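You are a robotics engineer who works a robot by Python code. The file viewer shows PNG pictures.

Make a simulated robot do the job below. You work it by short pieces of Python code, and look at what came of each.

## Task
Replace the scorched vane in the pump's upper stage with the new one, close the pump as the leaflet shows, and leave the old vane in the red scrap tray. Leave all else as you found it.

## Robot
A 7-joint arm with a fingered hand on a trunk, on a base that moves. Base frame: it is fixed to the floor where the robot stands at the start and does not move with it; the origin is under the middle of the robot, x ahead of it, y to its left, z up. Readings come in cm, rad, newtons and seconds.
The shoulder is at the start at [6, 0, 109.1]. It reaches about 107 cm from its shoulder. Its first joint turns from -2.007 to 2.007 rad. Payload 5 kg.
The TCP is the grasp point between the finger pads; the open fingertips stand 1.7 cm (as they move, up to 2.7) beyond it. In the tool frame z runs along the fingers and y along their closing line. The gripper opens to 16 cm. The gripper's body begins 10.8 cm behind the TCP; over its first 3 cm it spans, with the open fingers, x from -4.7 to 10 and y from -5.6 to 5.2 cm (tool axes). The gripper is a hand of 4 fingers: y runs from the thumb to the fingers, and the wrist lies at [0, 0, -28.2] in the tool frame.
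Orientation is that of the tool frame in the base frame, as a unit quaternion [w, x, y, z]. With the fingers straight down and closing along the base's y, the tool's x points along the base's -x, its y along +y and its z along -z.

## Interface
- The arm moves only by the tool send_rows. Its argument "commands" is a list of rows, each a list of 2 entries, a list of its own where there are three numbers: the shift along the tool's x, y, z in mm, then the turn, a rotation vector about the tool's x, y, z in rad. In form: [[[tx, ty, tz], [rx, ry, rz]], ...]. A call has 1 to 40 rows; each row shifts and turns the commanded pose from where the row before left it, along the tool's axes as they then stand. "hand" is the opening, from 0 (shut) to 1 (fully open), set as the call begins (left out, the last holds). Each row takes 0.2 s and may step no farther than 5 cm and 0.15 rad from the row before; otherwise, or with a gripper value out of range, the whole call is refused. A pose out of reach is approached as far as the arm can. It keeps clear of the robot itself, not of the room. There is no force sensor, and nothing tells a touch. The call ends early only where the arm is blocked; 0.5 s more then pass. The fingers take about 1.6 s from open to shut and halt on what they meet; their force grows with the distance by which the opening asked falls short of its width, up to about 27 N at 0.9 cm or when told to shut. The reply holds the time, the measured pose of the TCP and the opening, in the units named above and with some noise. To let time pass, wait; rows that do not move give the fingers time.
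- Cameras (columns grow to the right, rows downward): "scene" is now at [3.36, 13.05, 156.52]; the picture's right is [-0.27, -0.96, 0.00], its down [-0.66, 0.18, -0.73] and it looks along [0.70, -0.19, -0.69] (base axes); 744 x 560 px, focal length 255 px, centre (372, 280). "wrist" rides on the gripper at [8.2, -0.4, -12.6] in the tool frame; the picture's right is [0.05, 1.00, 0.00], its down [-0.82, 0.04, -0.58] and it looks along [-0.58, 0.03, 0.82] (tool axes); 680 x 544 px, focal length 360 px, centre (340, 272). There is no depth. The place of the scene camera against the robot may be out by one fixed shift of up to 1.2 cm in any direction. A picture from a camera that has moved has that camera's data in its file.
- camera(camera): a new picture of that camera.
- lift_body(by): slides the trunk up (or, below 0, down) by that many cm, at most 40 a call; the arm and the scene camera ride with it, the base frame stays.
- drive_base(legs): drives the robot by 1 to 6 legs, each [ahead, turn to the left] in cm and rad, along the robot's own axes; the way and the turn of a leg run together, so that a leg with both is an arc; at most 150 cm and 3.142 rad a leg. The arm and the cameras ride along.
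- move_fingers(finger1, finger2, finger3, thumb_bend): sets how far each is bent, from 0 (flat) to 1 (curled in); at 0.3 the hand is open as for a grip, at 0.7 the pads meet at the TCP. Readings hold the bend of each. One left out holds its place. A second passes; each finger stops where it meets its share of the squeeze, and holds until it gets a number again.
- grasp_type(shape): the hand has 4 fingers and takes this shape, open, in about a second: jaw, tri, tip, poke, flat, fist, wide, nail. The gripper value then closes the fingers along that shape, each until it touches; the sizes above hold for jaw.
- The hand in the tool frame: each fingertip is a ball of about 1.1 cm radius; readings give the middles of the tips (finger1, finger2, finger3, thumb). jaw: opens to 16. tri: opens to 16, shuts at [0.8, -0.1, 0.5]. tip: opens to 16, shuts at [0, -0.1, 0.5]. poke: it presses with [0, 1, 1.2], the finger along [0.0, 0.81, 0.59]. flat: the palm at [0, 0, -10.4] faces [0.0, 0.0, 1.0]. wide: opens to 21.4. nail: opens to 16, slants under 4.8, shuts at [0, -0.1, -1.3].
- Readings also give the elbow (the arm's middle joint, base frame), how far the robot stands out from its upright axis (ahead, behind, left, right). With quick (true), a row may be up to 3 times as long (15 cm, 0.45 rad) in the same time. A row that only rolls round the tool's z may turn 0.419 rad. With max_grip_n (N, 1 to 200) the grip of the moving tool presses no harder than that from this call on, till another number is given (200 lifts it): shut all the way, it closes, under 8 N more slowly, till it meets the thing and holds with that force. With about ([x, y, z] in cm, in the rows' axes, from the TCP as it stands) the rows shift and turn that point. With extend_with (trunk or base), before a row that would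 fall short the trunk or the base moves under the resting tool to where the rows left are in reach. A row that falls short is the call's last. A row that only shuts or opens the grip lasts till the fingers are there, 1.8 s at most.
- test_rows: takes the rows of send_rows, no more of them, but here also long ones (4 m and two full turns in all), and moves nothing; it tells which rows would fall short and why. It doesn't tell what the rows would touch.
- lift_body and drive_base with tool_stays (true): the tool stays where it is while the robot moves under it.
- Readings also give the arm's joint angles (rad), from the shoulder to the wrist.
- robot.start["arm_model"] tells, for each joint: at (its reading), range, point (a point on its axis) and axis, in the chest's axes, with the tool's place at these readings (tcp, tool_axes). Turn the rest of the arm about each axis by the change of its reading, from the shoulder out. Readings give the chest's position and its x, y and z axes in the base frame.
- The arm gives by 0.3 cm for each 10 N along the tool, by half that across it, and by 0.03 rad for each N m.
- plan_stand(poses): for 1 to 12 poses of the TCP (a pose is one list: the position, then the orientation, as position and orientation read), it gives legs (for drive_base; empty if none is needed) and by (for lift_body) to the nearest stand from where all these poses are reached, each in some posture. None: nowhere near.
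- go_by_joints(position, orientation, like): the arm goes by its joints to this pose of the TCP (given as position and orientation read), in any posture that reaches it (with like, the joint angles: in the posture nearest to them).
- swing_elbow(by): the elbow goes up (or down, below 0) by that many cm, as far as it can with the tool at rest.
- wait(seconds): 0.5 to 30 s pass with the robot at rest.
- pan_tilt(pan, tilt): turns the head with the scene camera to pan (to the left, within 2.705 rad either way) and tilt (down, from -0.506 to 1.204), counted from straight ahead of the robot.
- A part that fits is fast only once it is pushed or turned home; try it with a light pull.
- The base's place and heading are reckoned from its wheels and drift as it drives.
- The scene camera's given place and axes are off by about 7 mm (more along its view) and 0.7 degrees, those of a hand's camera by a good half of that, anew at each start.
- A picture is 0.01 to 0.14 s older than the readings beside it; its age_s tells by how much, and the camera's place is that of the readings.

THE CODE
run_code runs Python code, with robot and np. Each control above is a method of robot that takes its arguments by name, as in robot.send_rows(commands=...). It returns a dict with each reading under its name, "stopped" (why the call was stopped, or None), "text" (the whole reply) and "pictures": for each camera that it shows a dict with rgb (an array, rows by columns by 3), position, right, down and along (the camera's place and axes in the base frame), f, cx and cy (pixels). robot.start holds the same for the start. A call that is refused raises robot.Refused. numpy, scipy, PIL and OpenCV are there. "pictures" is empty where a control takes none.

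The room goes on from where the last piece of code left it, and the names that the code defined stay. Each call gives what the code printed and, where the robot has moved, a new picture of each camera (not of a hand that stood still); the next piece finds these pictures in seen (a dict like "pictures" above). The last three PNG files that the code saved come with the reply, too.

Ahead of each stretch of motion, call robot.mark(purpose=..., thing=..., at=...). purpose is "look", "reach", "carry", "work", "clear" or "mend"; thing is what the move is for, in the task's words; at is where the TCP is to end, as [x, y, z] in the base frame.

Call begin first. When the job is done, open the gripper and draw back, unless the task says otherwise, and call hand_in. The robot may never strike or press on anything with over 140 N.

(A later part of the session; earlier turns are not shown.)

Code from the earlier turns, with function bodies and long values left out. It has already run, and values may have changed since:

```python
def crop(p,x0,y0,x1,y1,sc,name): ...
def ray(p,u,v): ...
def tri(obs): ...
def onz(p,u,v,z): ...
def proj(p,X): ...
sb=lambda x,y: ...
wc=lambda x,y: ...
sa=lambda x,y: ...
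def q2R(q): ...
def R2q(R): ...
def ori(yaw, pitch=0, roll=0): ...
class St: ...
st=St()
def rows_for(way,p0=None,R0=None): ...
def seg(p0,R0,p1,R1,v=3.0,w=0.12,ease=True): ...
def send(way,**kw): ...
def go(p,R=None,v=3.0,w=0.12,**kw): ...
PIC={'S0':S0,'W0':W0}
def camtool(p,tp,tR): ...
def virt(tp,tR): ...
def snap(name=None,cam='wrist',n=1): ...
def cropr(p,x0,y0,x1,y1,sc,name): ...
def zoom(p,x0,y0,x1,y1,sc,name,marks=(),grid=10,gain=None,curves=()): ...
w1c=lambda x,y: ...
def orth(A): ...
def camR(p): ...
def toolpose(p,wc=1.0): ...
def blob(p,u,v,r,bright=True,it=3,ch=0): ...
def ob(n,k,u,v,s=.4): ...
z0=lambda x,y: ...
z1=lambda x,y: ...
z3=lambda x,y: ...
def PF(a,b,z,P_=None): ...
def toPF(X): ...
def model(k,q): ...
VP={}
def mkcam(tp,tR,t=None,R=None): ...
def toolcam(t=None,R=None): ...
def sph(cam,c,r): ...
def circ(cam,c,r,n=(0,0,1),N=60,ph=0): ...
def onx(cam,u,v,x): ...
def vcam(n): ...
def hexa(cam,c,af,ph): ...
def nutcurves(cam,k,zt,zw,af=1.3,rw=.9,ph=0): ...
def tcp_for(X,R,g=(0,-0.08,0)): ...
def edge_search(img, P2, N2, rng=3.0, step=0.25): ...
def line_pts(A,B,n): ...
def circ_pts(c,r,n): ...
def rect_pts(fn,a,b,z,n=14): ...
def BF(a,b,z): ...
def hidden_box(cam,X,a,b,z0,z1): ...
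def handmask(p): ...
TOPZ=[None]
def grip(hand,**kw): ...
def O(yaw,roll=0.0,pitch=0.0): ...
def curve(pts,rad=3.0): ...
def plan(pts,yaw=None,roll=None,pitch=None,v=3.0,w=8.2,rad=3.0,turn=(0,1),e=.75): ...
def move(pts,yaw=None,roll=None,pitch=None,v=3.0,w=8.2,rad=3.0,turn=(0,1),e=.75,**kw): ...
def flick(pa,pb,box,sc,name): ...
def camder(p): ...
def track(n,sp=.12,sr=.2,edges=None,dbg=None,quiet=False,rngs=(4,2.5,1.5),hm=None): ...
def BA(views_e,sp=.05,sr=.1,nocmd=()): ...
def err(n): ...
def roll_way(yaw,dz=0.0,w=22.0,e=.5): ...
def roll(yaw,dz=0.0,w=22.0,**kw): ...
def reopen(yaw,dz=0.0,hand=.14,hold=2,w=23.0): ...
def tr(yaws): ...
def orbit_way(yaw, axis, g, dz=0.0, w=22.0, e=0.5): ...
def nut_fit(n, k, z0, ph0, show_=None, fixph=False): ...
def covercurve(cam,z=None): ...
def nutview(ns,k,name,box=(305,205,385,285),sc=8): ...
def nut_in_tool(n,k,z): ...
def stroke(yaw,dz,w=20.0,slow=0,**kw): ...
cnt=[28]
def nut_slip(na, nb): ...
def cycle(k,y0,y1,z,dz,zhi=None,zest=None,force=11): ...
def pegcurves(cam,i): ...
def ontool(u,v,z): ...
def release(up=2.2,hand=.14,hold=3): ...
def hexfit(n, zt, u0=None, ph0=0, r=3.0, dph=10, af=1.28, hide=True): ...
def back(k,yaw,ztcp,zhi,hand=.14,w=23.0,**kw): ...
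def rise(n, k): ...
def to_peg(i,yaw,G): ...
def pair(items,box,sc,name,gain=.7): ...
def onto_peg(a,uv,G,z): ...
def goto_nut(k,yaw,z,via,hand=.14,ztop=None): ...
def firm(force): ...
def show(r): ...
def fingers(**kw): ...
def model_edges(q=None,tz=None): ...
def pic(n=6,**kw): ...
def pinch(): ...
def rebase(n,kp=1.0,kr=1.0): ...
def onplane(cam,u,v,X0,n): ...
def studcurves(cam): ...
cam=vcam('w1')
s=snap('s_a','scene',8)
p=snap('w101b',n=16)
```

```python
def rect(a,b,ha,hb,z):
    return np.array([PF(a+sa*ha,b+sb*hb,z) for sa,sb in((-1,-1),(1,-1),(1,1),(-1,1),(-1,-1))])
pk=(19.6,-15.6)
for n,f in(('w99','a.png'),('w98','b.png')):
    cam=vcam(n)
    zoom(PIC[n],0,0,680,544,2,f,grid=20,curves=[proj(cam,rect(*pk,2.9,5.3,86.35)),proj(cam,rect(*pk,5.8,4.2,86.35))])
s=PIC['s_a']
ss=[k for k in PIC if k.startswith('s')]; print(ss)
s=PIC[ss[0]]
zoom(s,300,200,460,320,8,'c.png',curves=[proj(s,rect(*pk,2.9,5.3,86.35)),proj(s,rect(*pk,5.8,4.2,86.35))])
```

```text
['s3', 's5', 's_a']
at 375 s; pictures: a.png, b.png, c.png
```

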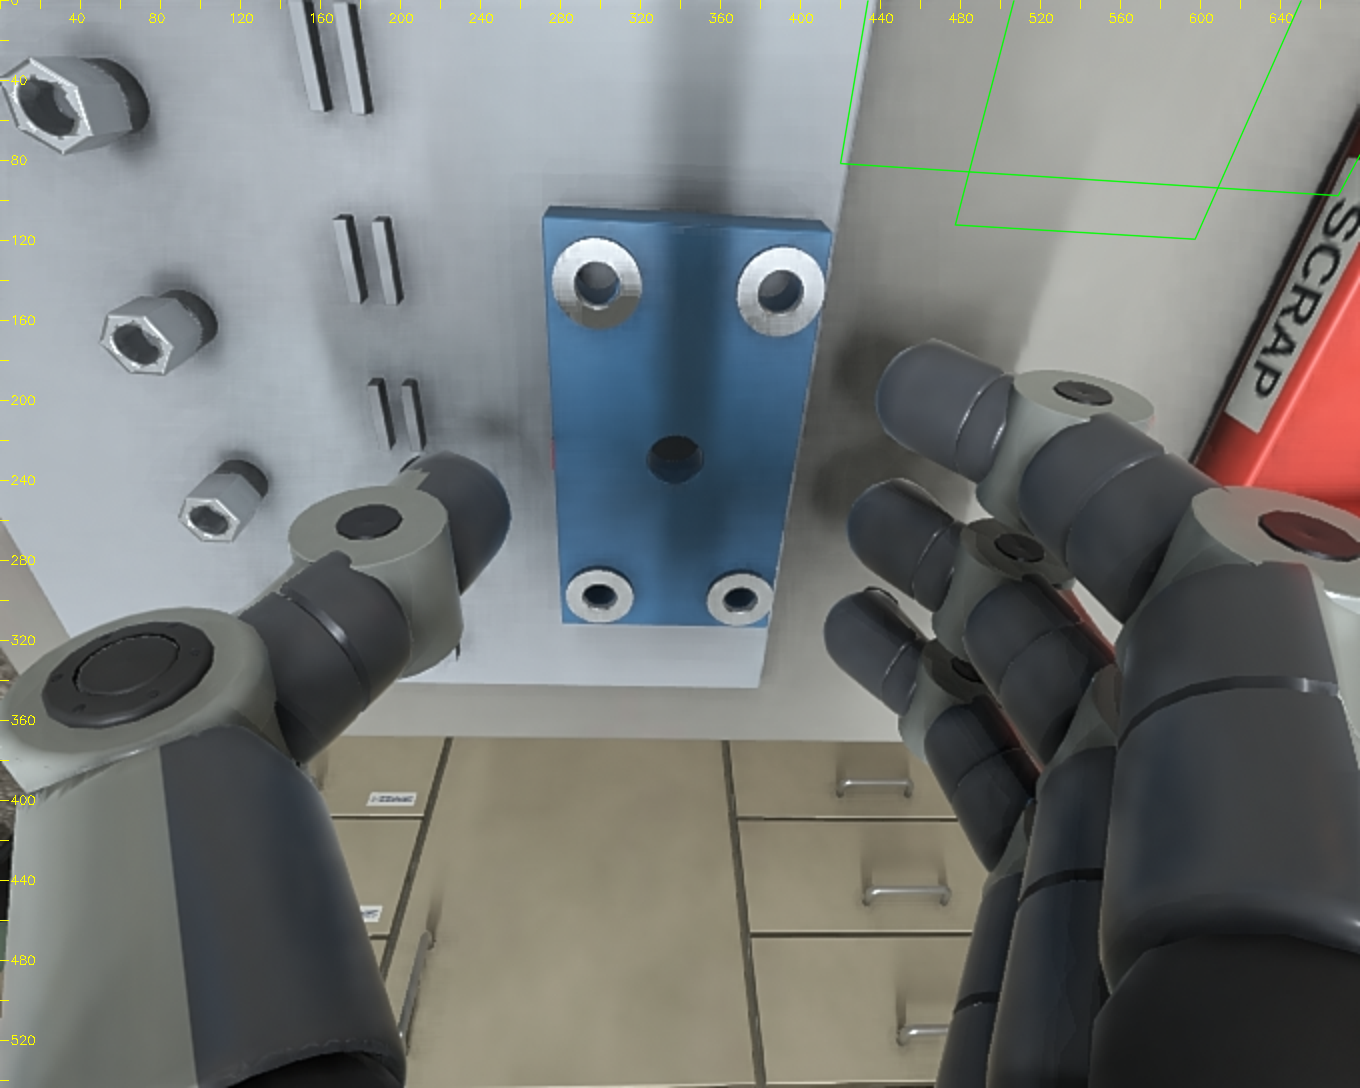

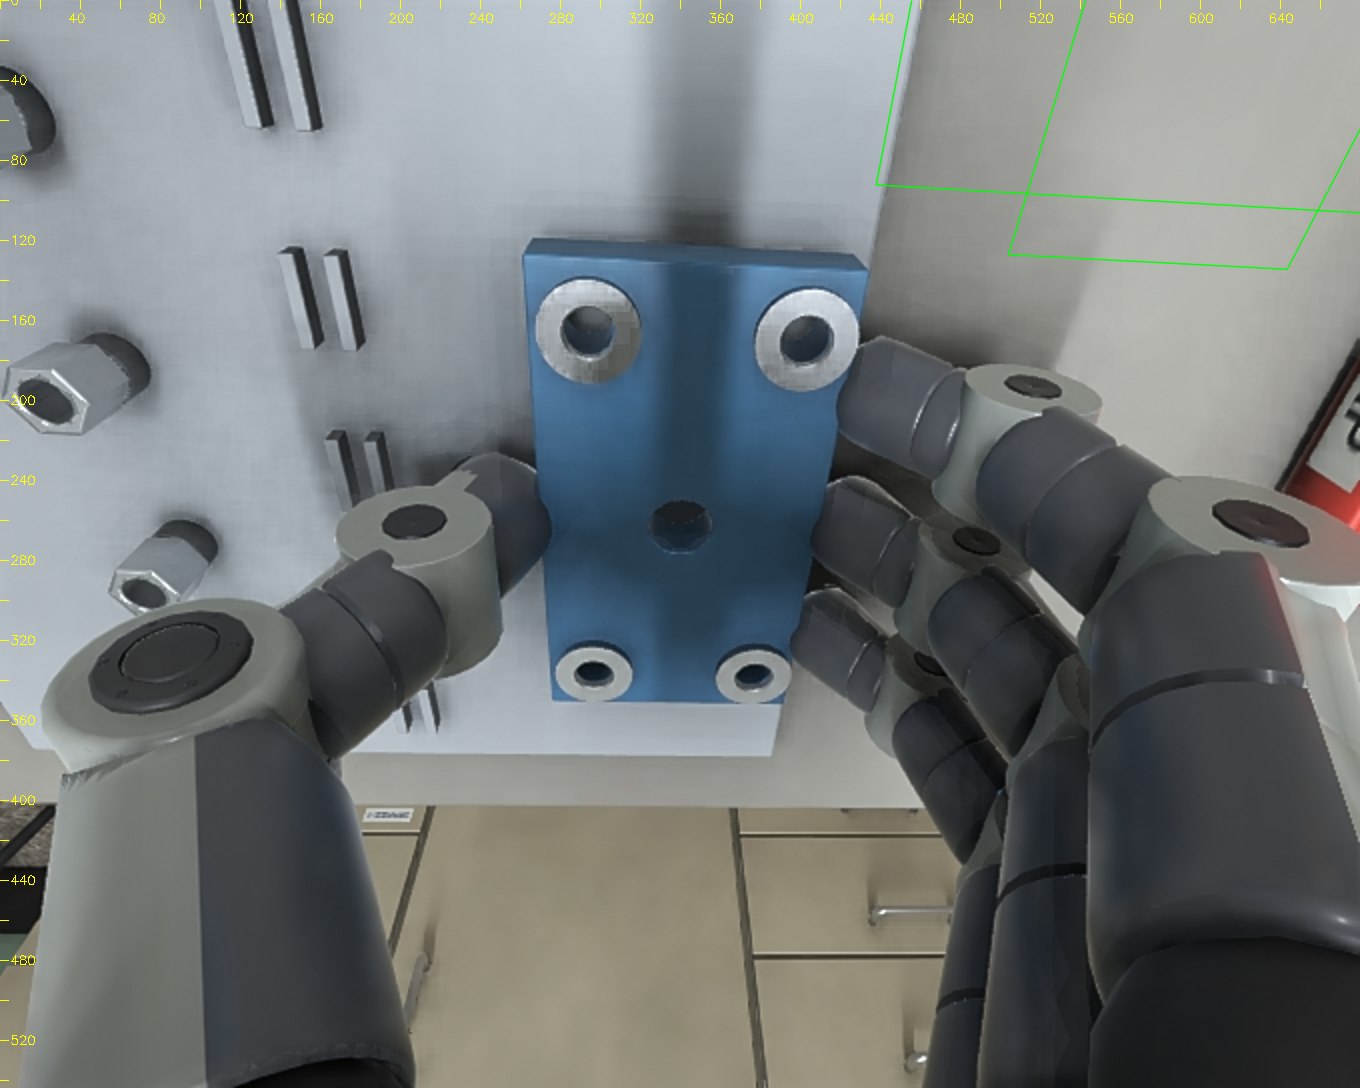

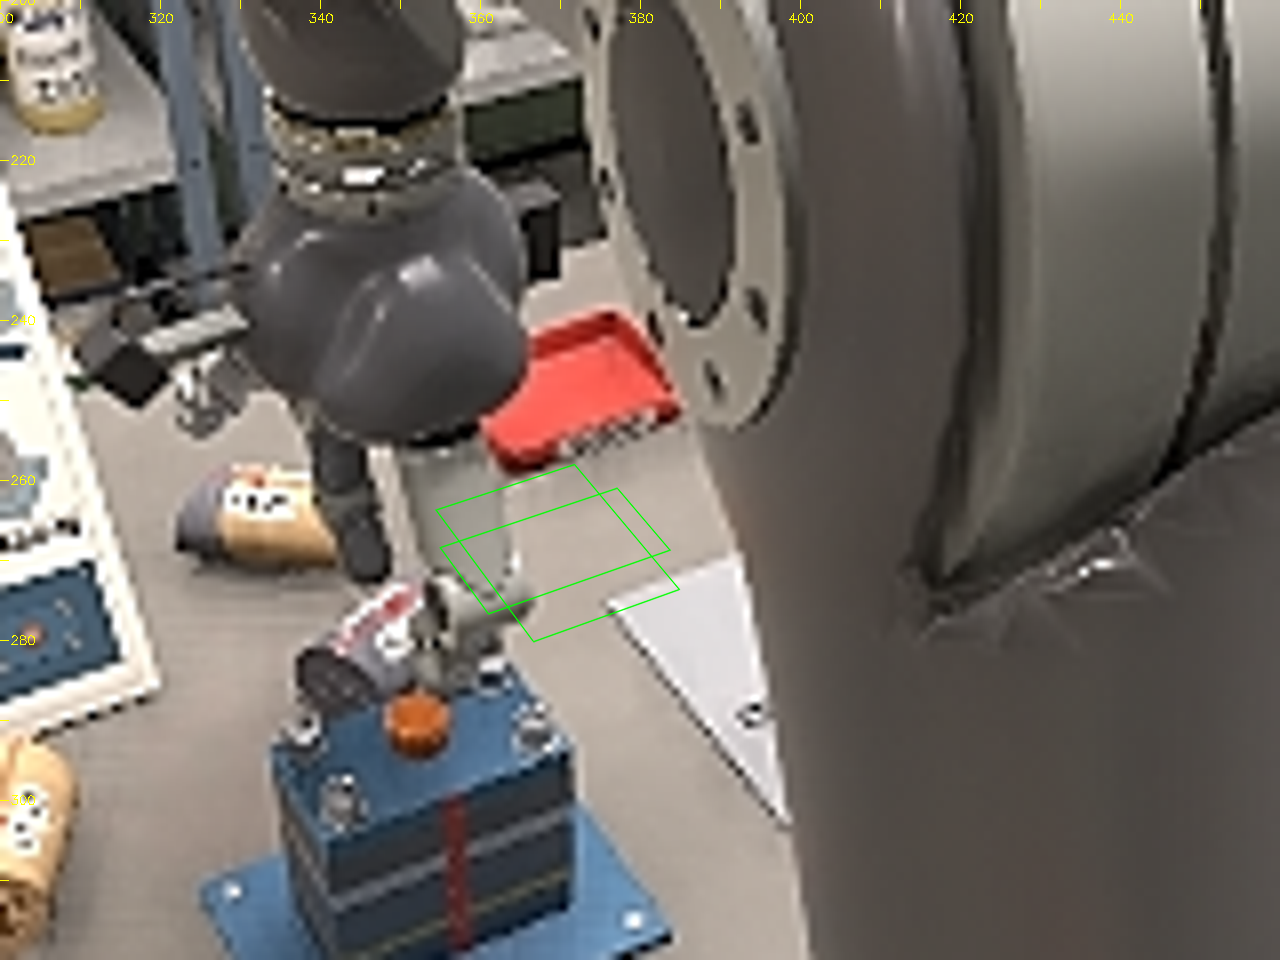

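```python
R=O(-270,1.5); print(R.apply([0,4,0.63])[2],R.apply([0,-4,0.45])[2])
print('true-cmd w101',VP['w101'][0]-PIC['w101']['cp'],np.degrees((VP['w101'][1]*PIC['w101']['cR'].inv()).as_rotvec()))
rebase('w101',1,.7)
t=PF(0,0,95.68)
robot.mark(purpose='reach',thing='upper ring',at=t.tolist())
r=move([PF(0,-.1,100.6),PF(0,0,99.5),t],yaw=-270,roll=1.5,turn=(0,.55),v=1.2,rad=1.0,hand=7.6/16)
a=pic(8)
cam=vcam(a)
zoom(PIC[a],0,0,680,544,2,'a.png',grid=20,gain=.8,curves=[proj(cam,rect(0,0,2.9,5.3,95.78))])
```

```text
-0.5250763215031083 -0.5545535894704933
true-cmd w101 [ 0.025 -0.135 -0.091] [-0.166  0.105 -0.248]
t 379.8 pos [59.31, 3.61, 95.77] err [0.024 0.069 0.09 ] w 7.48 stop None tips [4.81, 0.69] [-5.03, 0.36] idle 0.51 0.51 j3,j7 -0.068 2.66
w102 pts 66 med|e| 0.38 true-cmd [-0.018  0.027  0.042] [-0.021 -0.154 -0.031] | true-read [-0.042 -0.042 -0.048] | PF [-0.012  0.03  95.722]
at 380 s; pictures: scene, wrist, a.png
```

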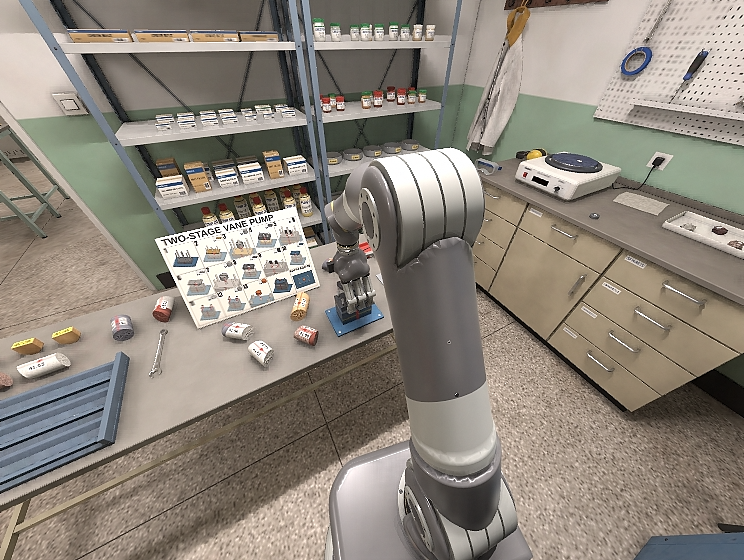

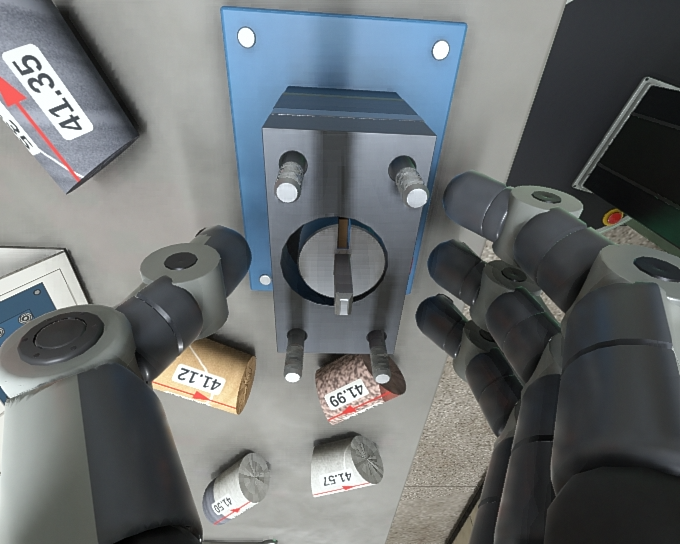

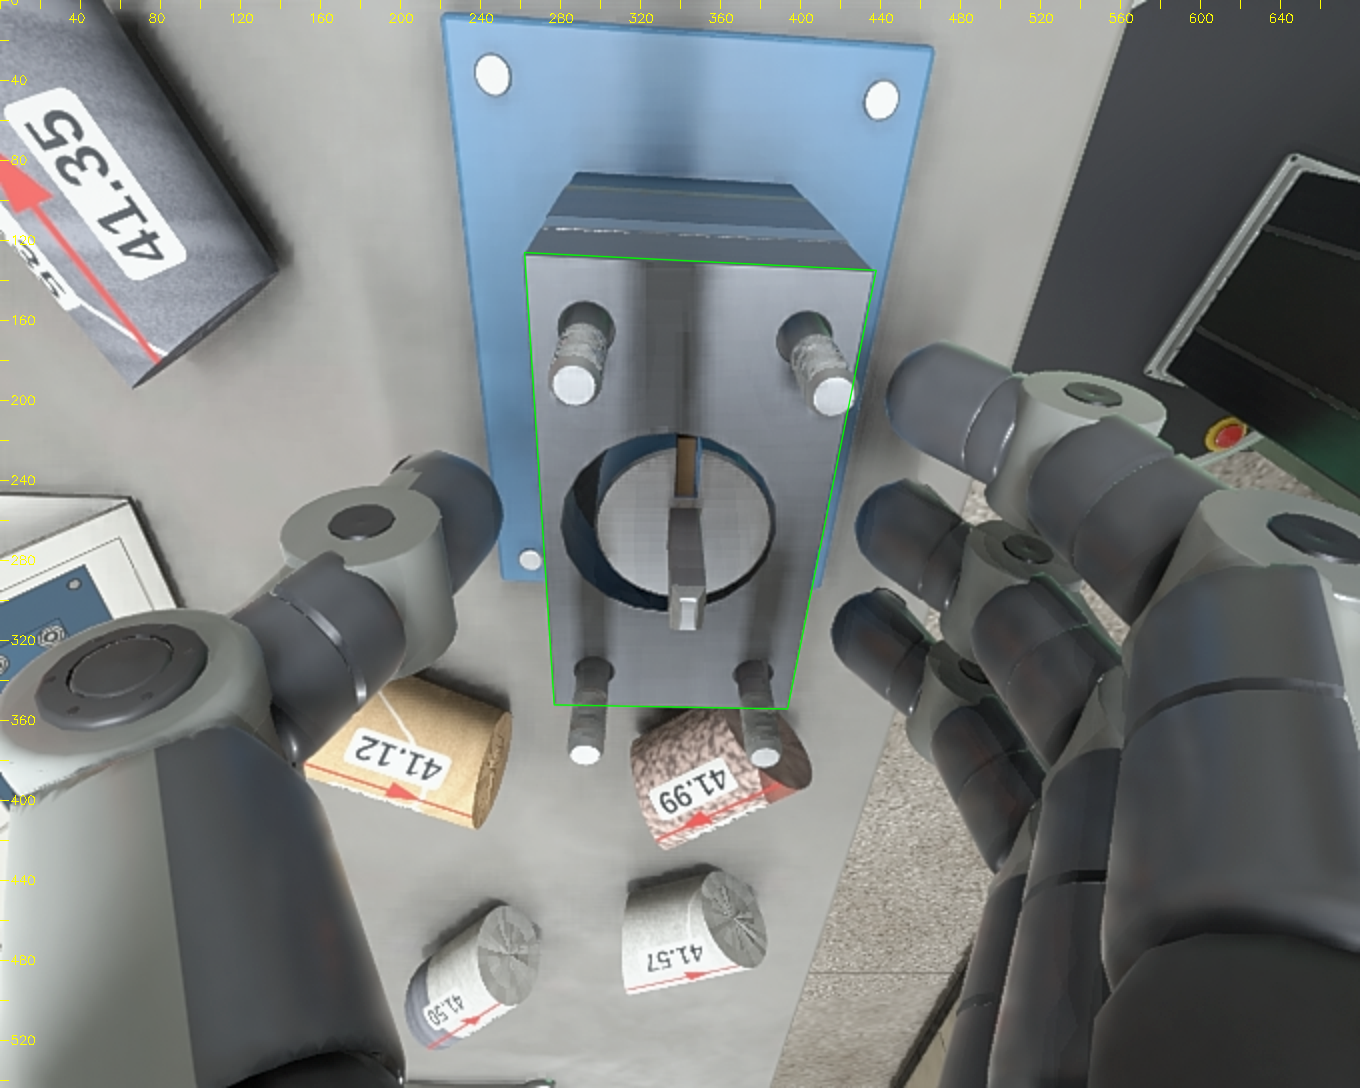

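```python
r=grip(0,max_grip_n=22)
a=pic(8)
cam=vcam(a)
print(r['fingertips'],r['bend'])
zoom(PIC[a],220,100,480,400,4,'a.png',grid=20,gain=.8,curves=[proj(cam,rect(0,0,2.9,5.3,95.78))])
```

```text
t 381.5 pos [59.28, 3.61, 95.74] err [-0.006  0.069  0.06 ] w 5.24 stop None tips [3.67, 0.65] [-3.87, 0.45] idle 0.57 0.57 j3,j7 -0.068 2.66
w103 pts 48 med|e| 0.54 true-cmd [-0.045  0.015 -0.003] [ 0.015 -0.051 -0.018] | true-read [-0.039 -0.054 -0.063] | PF [-0.041  0.024 95.677]
[[2.93, 3.72, 0.63], [0.05, 3.67, 0.65], [-2.95, 3.74, 0.57], [0.04, -3.87, 0.45]] [0.57, 0.57, 0.57, 0.57]
at 382 s; pictures: scene, wrist, a.png
```

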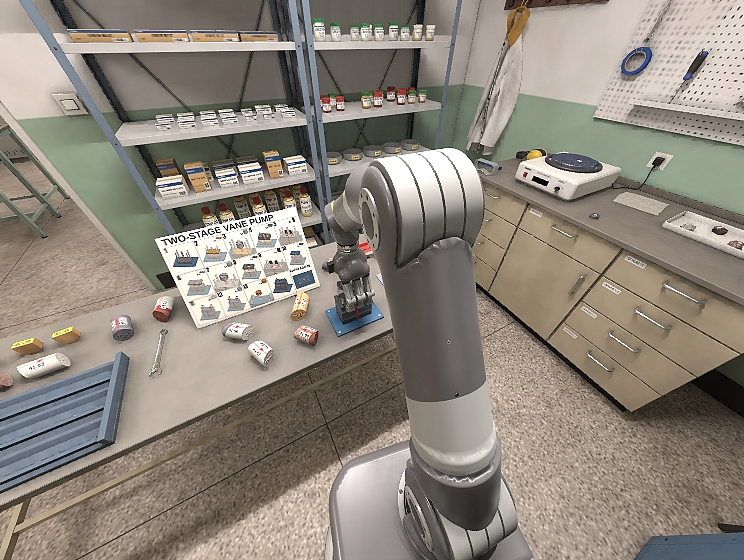

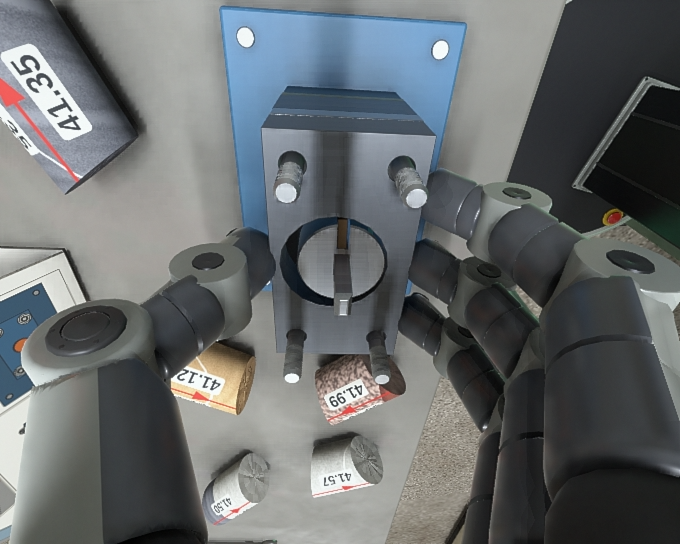

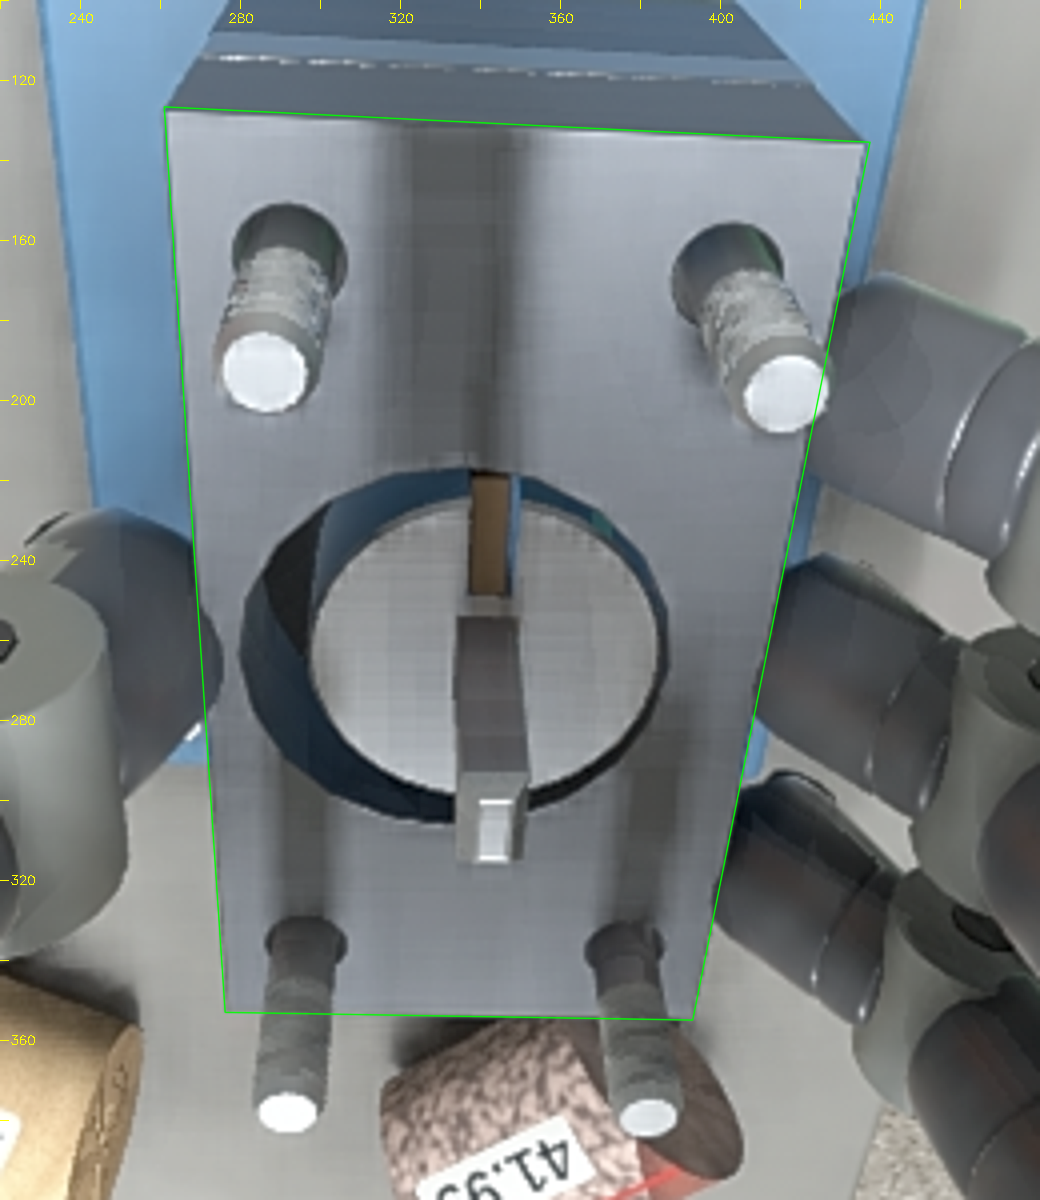

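```python
RING_ON=(st.p.copy(),st.R,VP['w103'])
robot.mark(purpose='carry',thing='upper ring',at=PF(19.6,-15.6,88.3).tolist())
r=move([st.p+[0,0,2.5]],v=.45)
a=pic(8)
cam=vcam(a)
zoom(PIC[a],220,100,480,400,4,'a.png',grid=20,gain=.7)
flick(PIC['w103'],PIC[a],(220,100,480,400),4,'b.png')
```

```text
t 383.5 pos [59.26, 3.72, 98.16] err [-0.026  0.179 -0.02 ] w 5.18 stop None tips [3.67, 0.65] [-3.87, 0.45] idle 0.57 0.57 j3,j7 -0.075 2.637
w104 pts 49 med|e| 0.27 true-cmd [ 0.034 -0.003  0.018] [-0.019 -0.077 -0.102] | true-read [ 0.06  -0.182  0.038] | PF [ 0.032 -0.01  98.198]
at 383 s; pictures: scene, wrist, a.png, b.png
```

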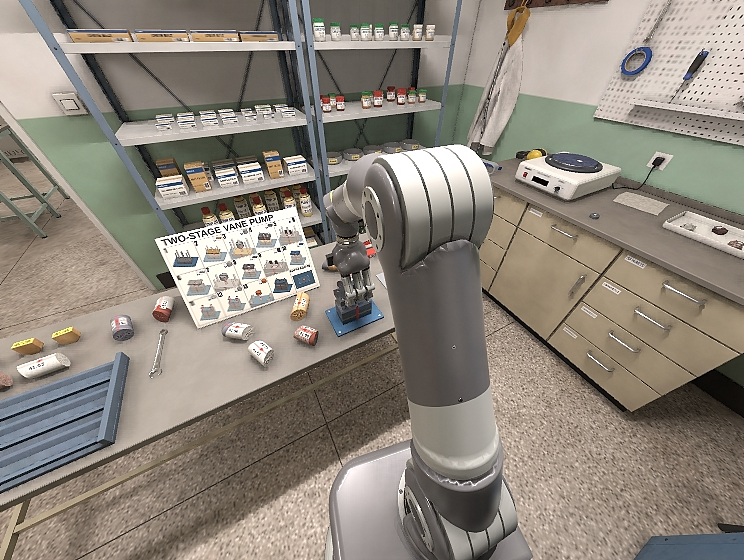

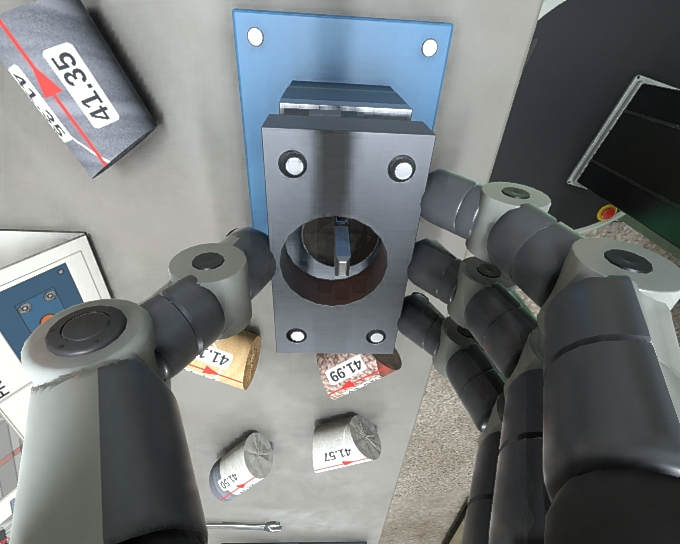

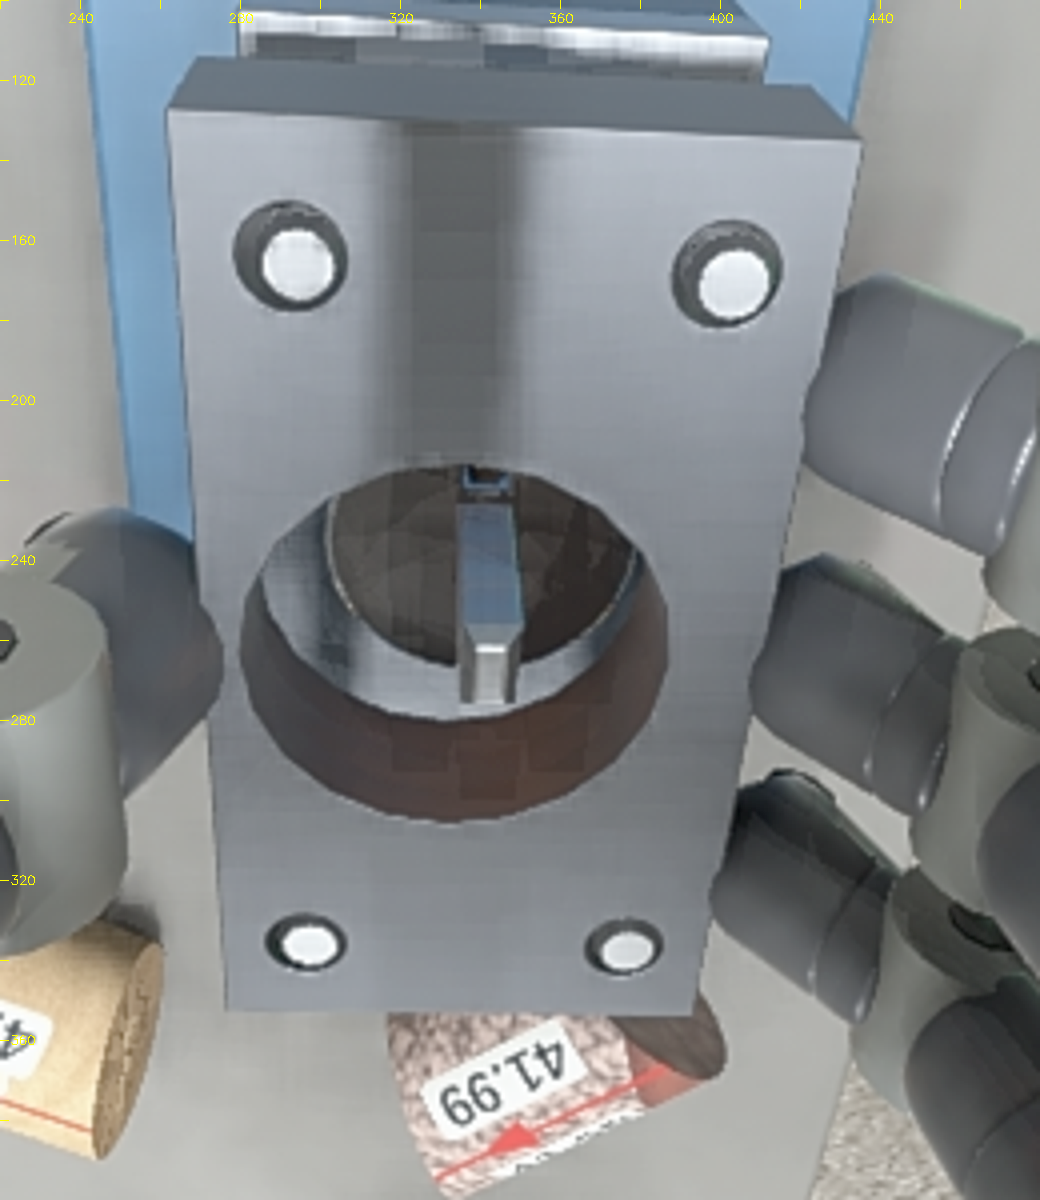

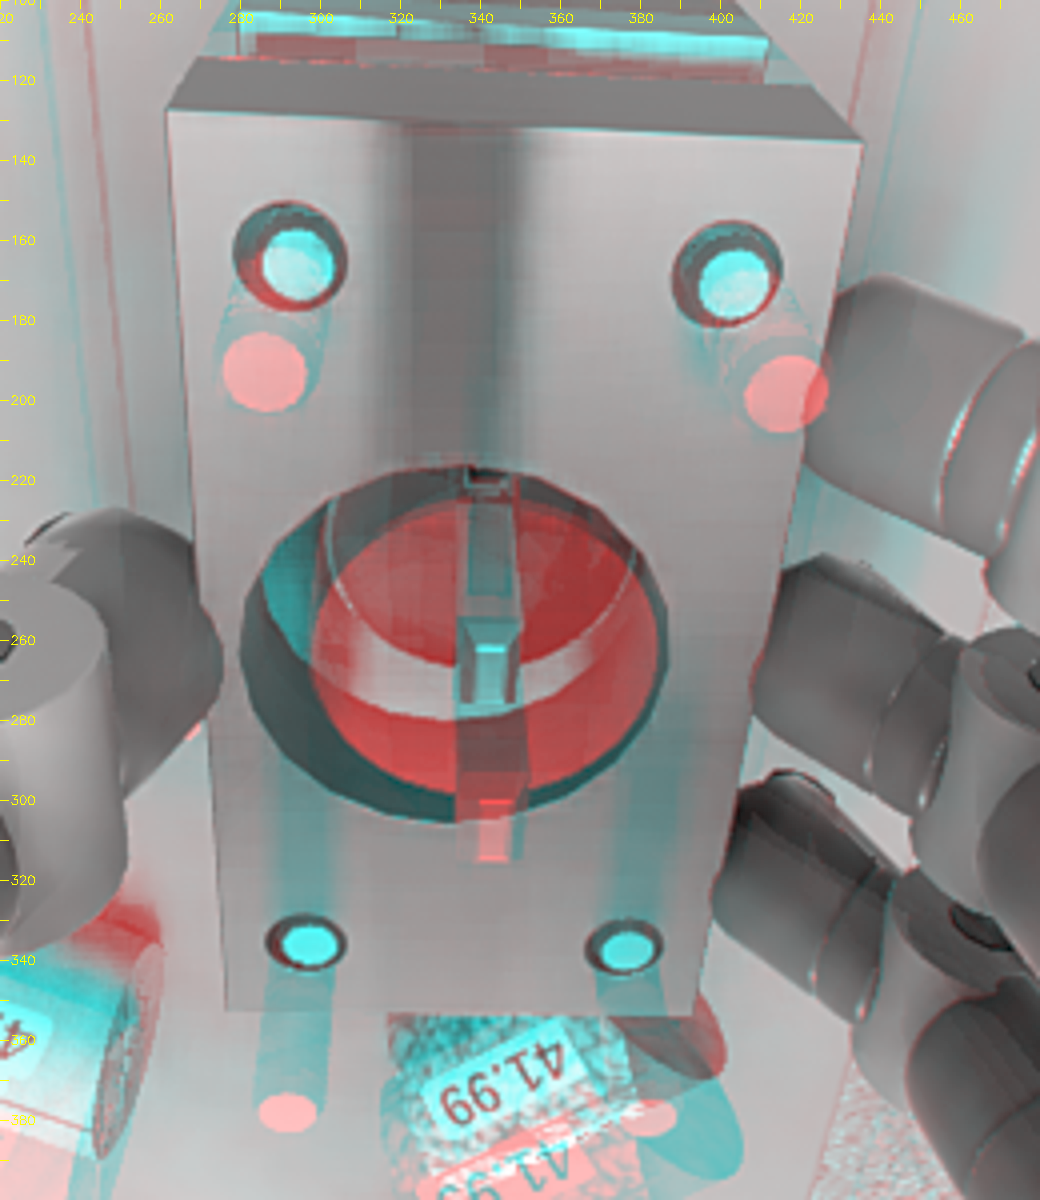

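```python
RING_UP=(st.p.copy(),st.R,VP['w104'])
p0=st.p.copy()
way1=[(p0+[0,0,z],st.R) for z in(.3,.8,1.45,2.2,3.0)]
sp=st.p.copy(); st.p=way1[-1][0].copy()
way2,ang=plan([p0+[0,0,5.5],PF(19.6,-15.6,101.5),PF(19.6,-15.6,89.3)],v=2.6,rad=4.0,e=.8)
st.p=sp
print(len(way1)+len(way2))
r=send(way1+way2)
a='w105'; cnt[0]=105; snap(a,n=8)
cam=vcam(a)
zoom(PIC[a],0,0,680,544,2,'a.png',grid=20,gain=.8)
print(toPF(np.array(r['position'])))
```

```text
26
t 389.3 pos [81.77, -7.48, 89.21] err [ 0.039  0.104 -0.09 ] w 5.2 stop None tips [3.73, 0.69] [-3.87, 0.45] idle 0.57 0.57 j3,j7 -0.089 2.292
[ 19.66  -15.507  89.21 ]
at 389 s; pictures: scene, wrist, a.png
```

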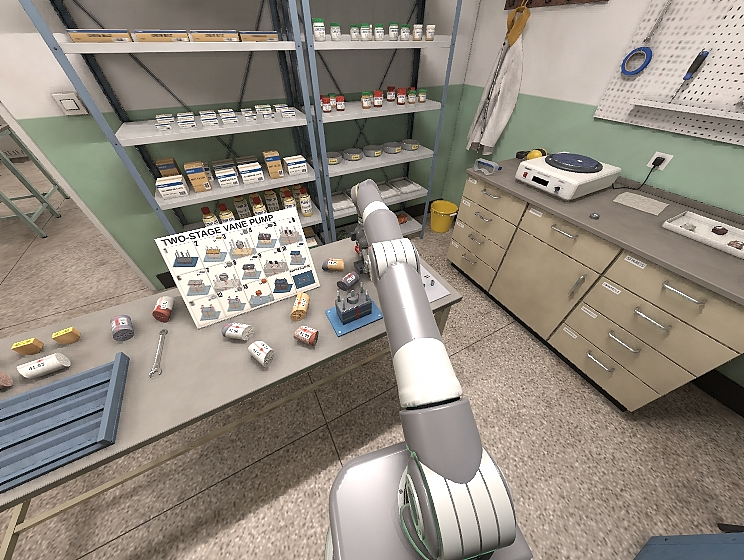

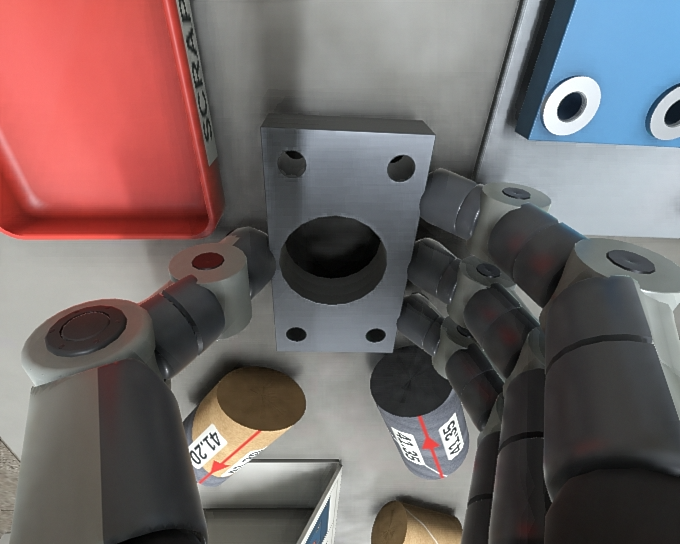

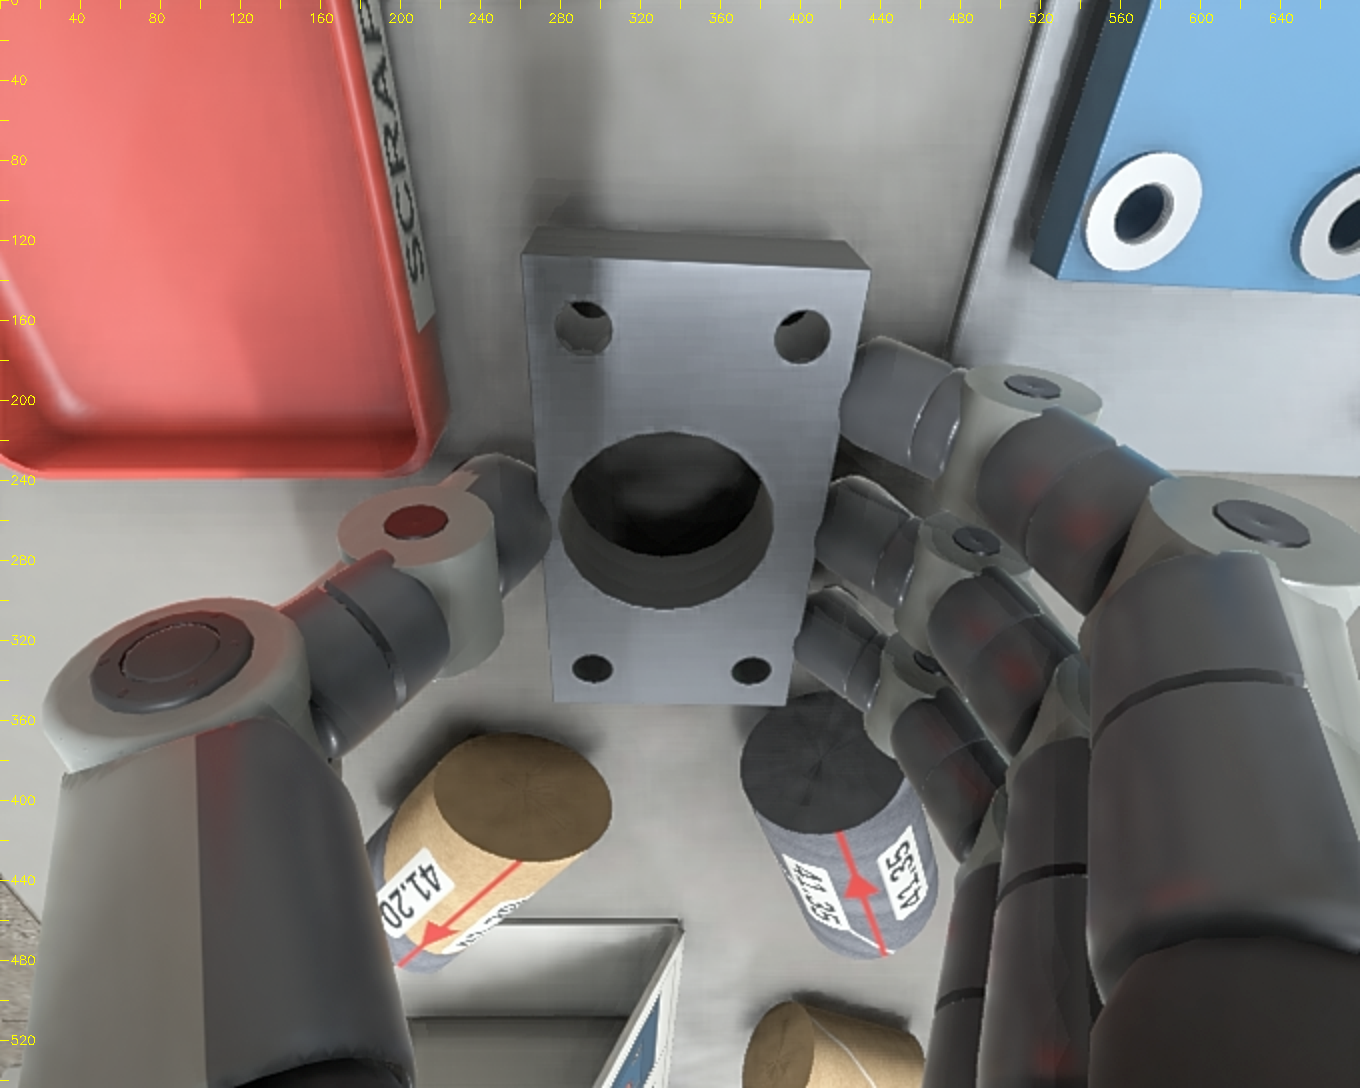

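```python
cam=vcam('w105')
for uv,z in(((214,215),88.0),((200,236),88.0),((100,238),88.0),((180,10),88.0),((222,205),86.35),((478,170),86.35),((520,5),86.35),((600,237),86.35),((410,348),86.6)):
    print(uv,z,toPF(onz(cam,*uv,z)))
s=snap('s_b','scene',8); zoom(s,310,260,400,345,12,'a.png')
```

```text
(214, 215) 88.0 [ 24.961 -16.944  88.   ]
(200, 236) 88.0 [ 25.696 -15.924  88.   ]
(100, 238) 88.0 [ 29.918 -15.661  88.   ]
(180, 10) 88.0 [ 25.002 -23.806  88.   ]
(222, 205) 86.35 [ 25.065 -16.635  86.35 ]
(478, 170) 86.35 [ 13.732 -18.774  86.35 ]
(520, 5) 86.35 [ 13.875 -24.595  86.35 ]
(600, 237) 86.35 [  6.643 -15.689  86.35 ]
(410, 348) 86.6 [14.959 -7.826 86.6  ]
at 389 s; pictures: a.png
```

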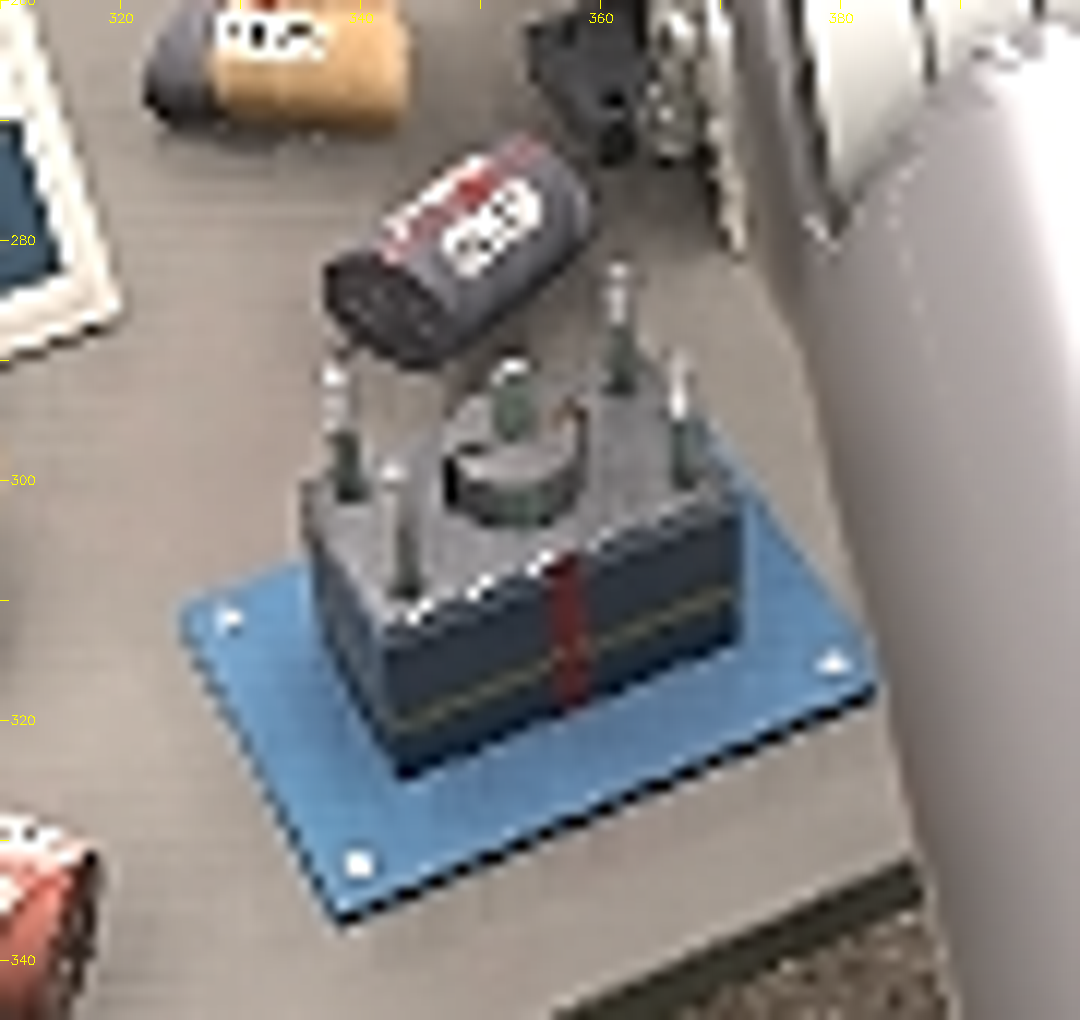

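```python
t=PF(19.0,-14.9,88.27)
robot.mark(purpose='carry',thing='upper ring',at=t.tolist())
r=move([PF(19.0,-14.9,88.8),t],v=.4,rad=.3)
a='w106'; cnt[0]=106; snap(a,n=8)
flick(PIC['w105'],PIC[a],(200,90,520,400),3.5,'a.png')
print(toPF(np.array(r['position'])))
```

```text
t 390.8 pos [81.11, -6.78, 88.38] err [0.113 0.246 0.11 ] w 5.2 stop None tips [3.73, 0.69] [-3.87, 0.45] idle 0.57 0.57 j3,j7 -0.08 2.334
[ 19.162 -14.684  88.38 ]
at 391 s; pictures: scene, wrist, a.png
```

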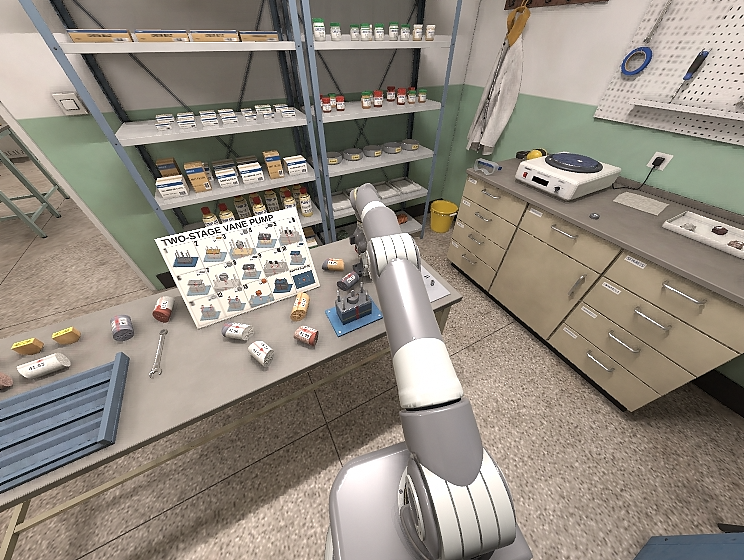

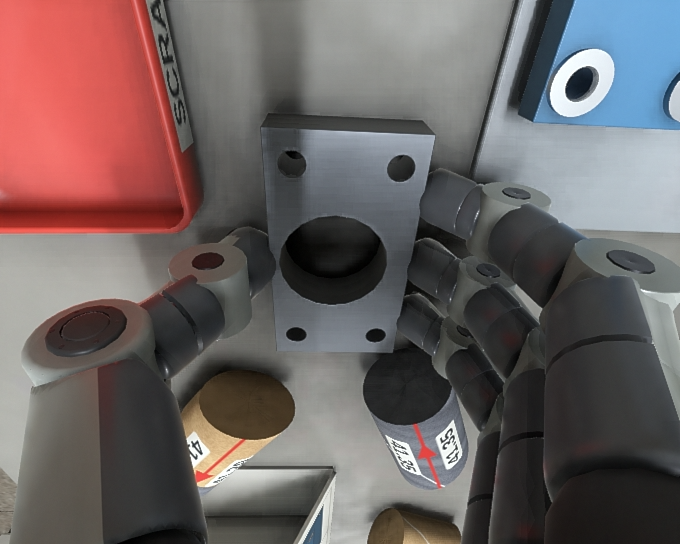

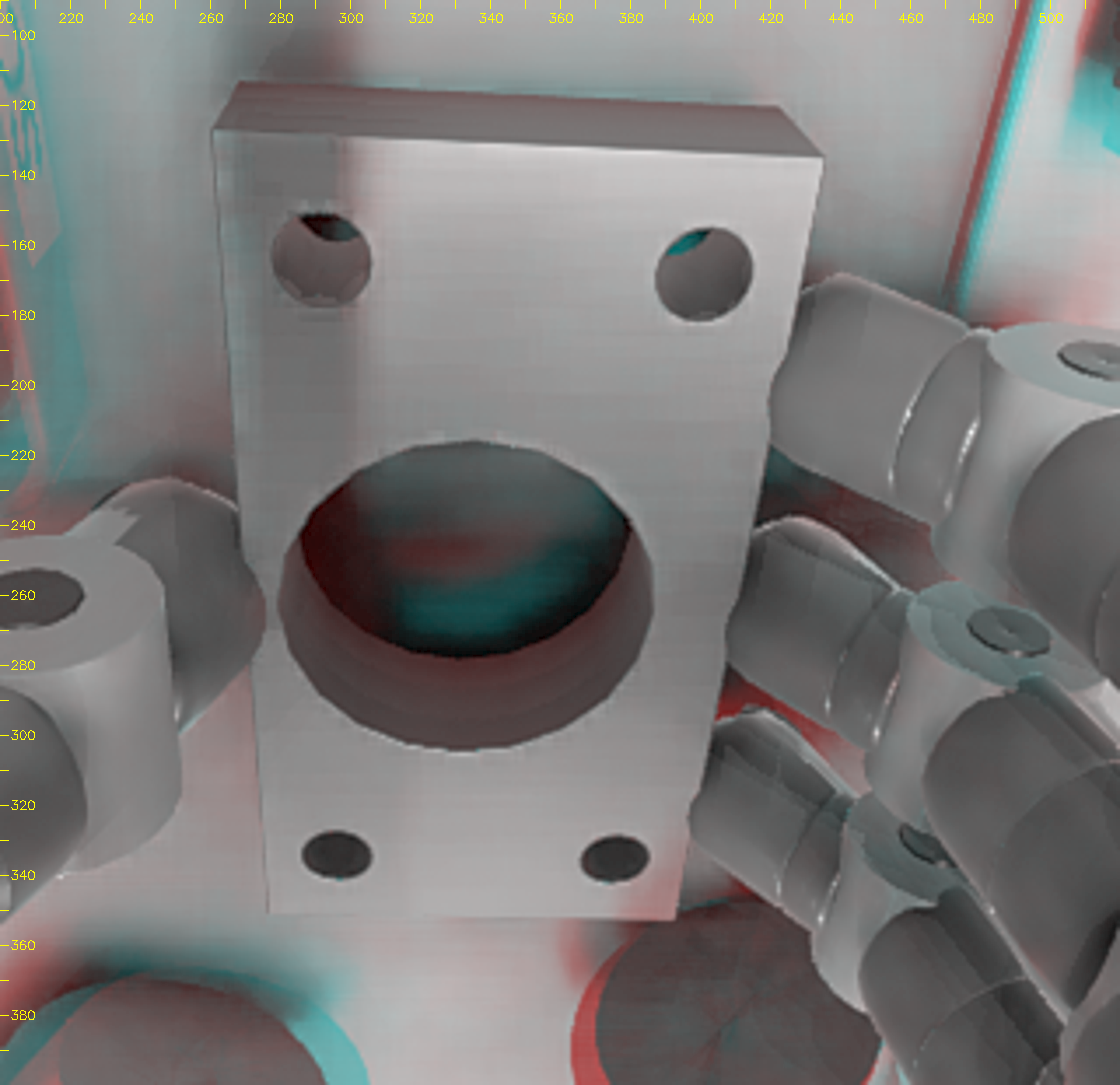

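```python
RING_SET=(st.p.copy(),st.R)
robot.mark(purpose='clear',thing='upper ring',at=(st.p+[0,0,4]).tolist())
p0=st.p.copy()
r=send([(p0+[0,0,z],st.R) for z in(-.06,-.08,-.08,0,.5)],hand=7.1/16)
a='w107'; cnt[0]=107; snap(a,n=4)
t=PF(0,-2.4,101.6)
robot.mark(purpose='reach',thing='scorched vane',at=t.tolist())
r=move([PF(19.0,-14.9,98),PF(8,-7.5,103),t],roll=0,turn=(.2,.9),v=2.8,rad=5)
r=robot.grasp_type(shape='nail'); st.last=r; print(r['fingertips'],r['bend'])
TOPZ[0]=93.72
r=move([PF(0,-2.4,100.0)],v=.3,hand=1.4/16,max_grip_n=6)
print(r['fingertips'],r['bend'])
a=pic(10)
zoom(PIC[a],200,100,480,380,4.5,'a.png',grid=10,gain=.7)
flick(PIC['w106'],PIC['w107'],(200,90,520,400),3,'b.png')
```

```text
t 393.0 pos [80.98, -6.78, 88.64] err [-0.017  0.246 -0.13 ] w 7.04 stop None tips [4.59, 0.72] [-4.8, 0.44] idle 0.52 0.52 j3,j7 -0.082 2.33
t 396.7 pos [59.73, 1.33, 101.5] err [-0.061  0.135 -0.1  ] w 7.04 stop None tips [4.59, 0.72] [-4.8, 0.44] idle 0.52 0.52 j3,j7 -0.066 2.574
[[3.0, 12.02, -1.01], [-0.01, 9.04, 0.7], [-3.0, 11.73, -0.93], [-0.04, -8.75, 0.67]] [0.04, 0.3, 0.09, 0.32]
t 399.7 pos [59.73, 1.4, 100.0] err [-0.061  0.205  0.   ] w 4.07 stop None tips [2.23, -1.19] [-3.95, -0.8] idle 0.01 0.02 j3,j7 -0.068 2.585
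[[3.01, 12.38, -1.34], [0.0, 2.23, -1.19], [-3.02, 12.41, -1.48], [0.01, -3.95, -0.8]] [0.01, 0.7, 0.02, 0.42]
w108 pts 61 med|e| 0.24 true-cmd [0.005 0.044 0.016] [ 0.098 -0.121  0.026] | true-read [ 0.066 -0.161  0.016] | PF [  0.014  -2.358 100.016]
at 400 s; pictures: scene, wrist, a.png, b.png
```

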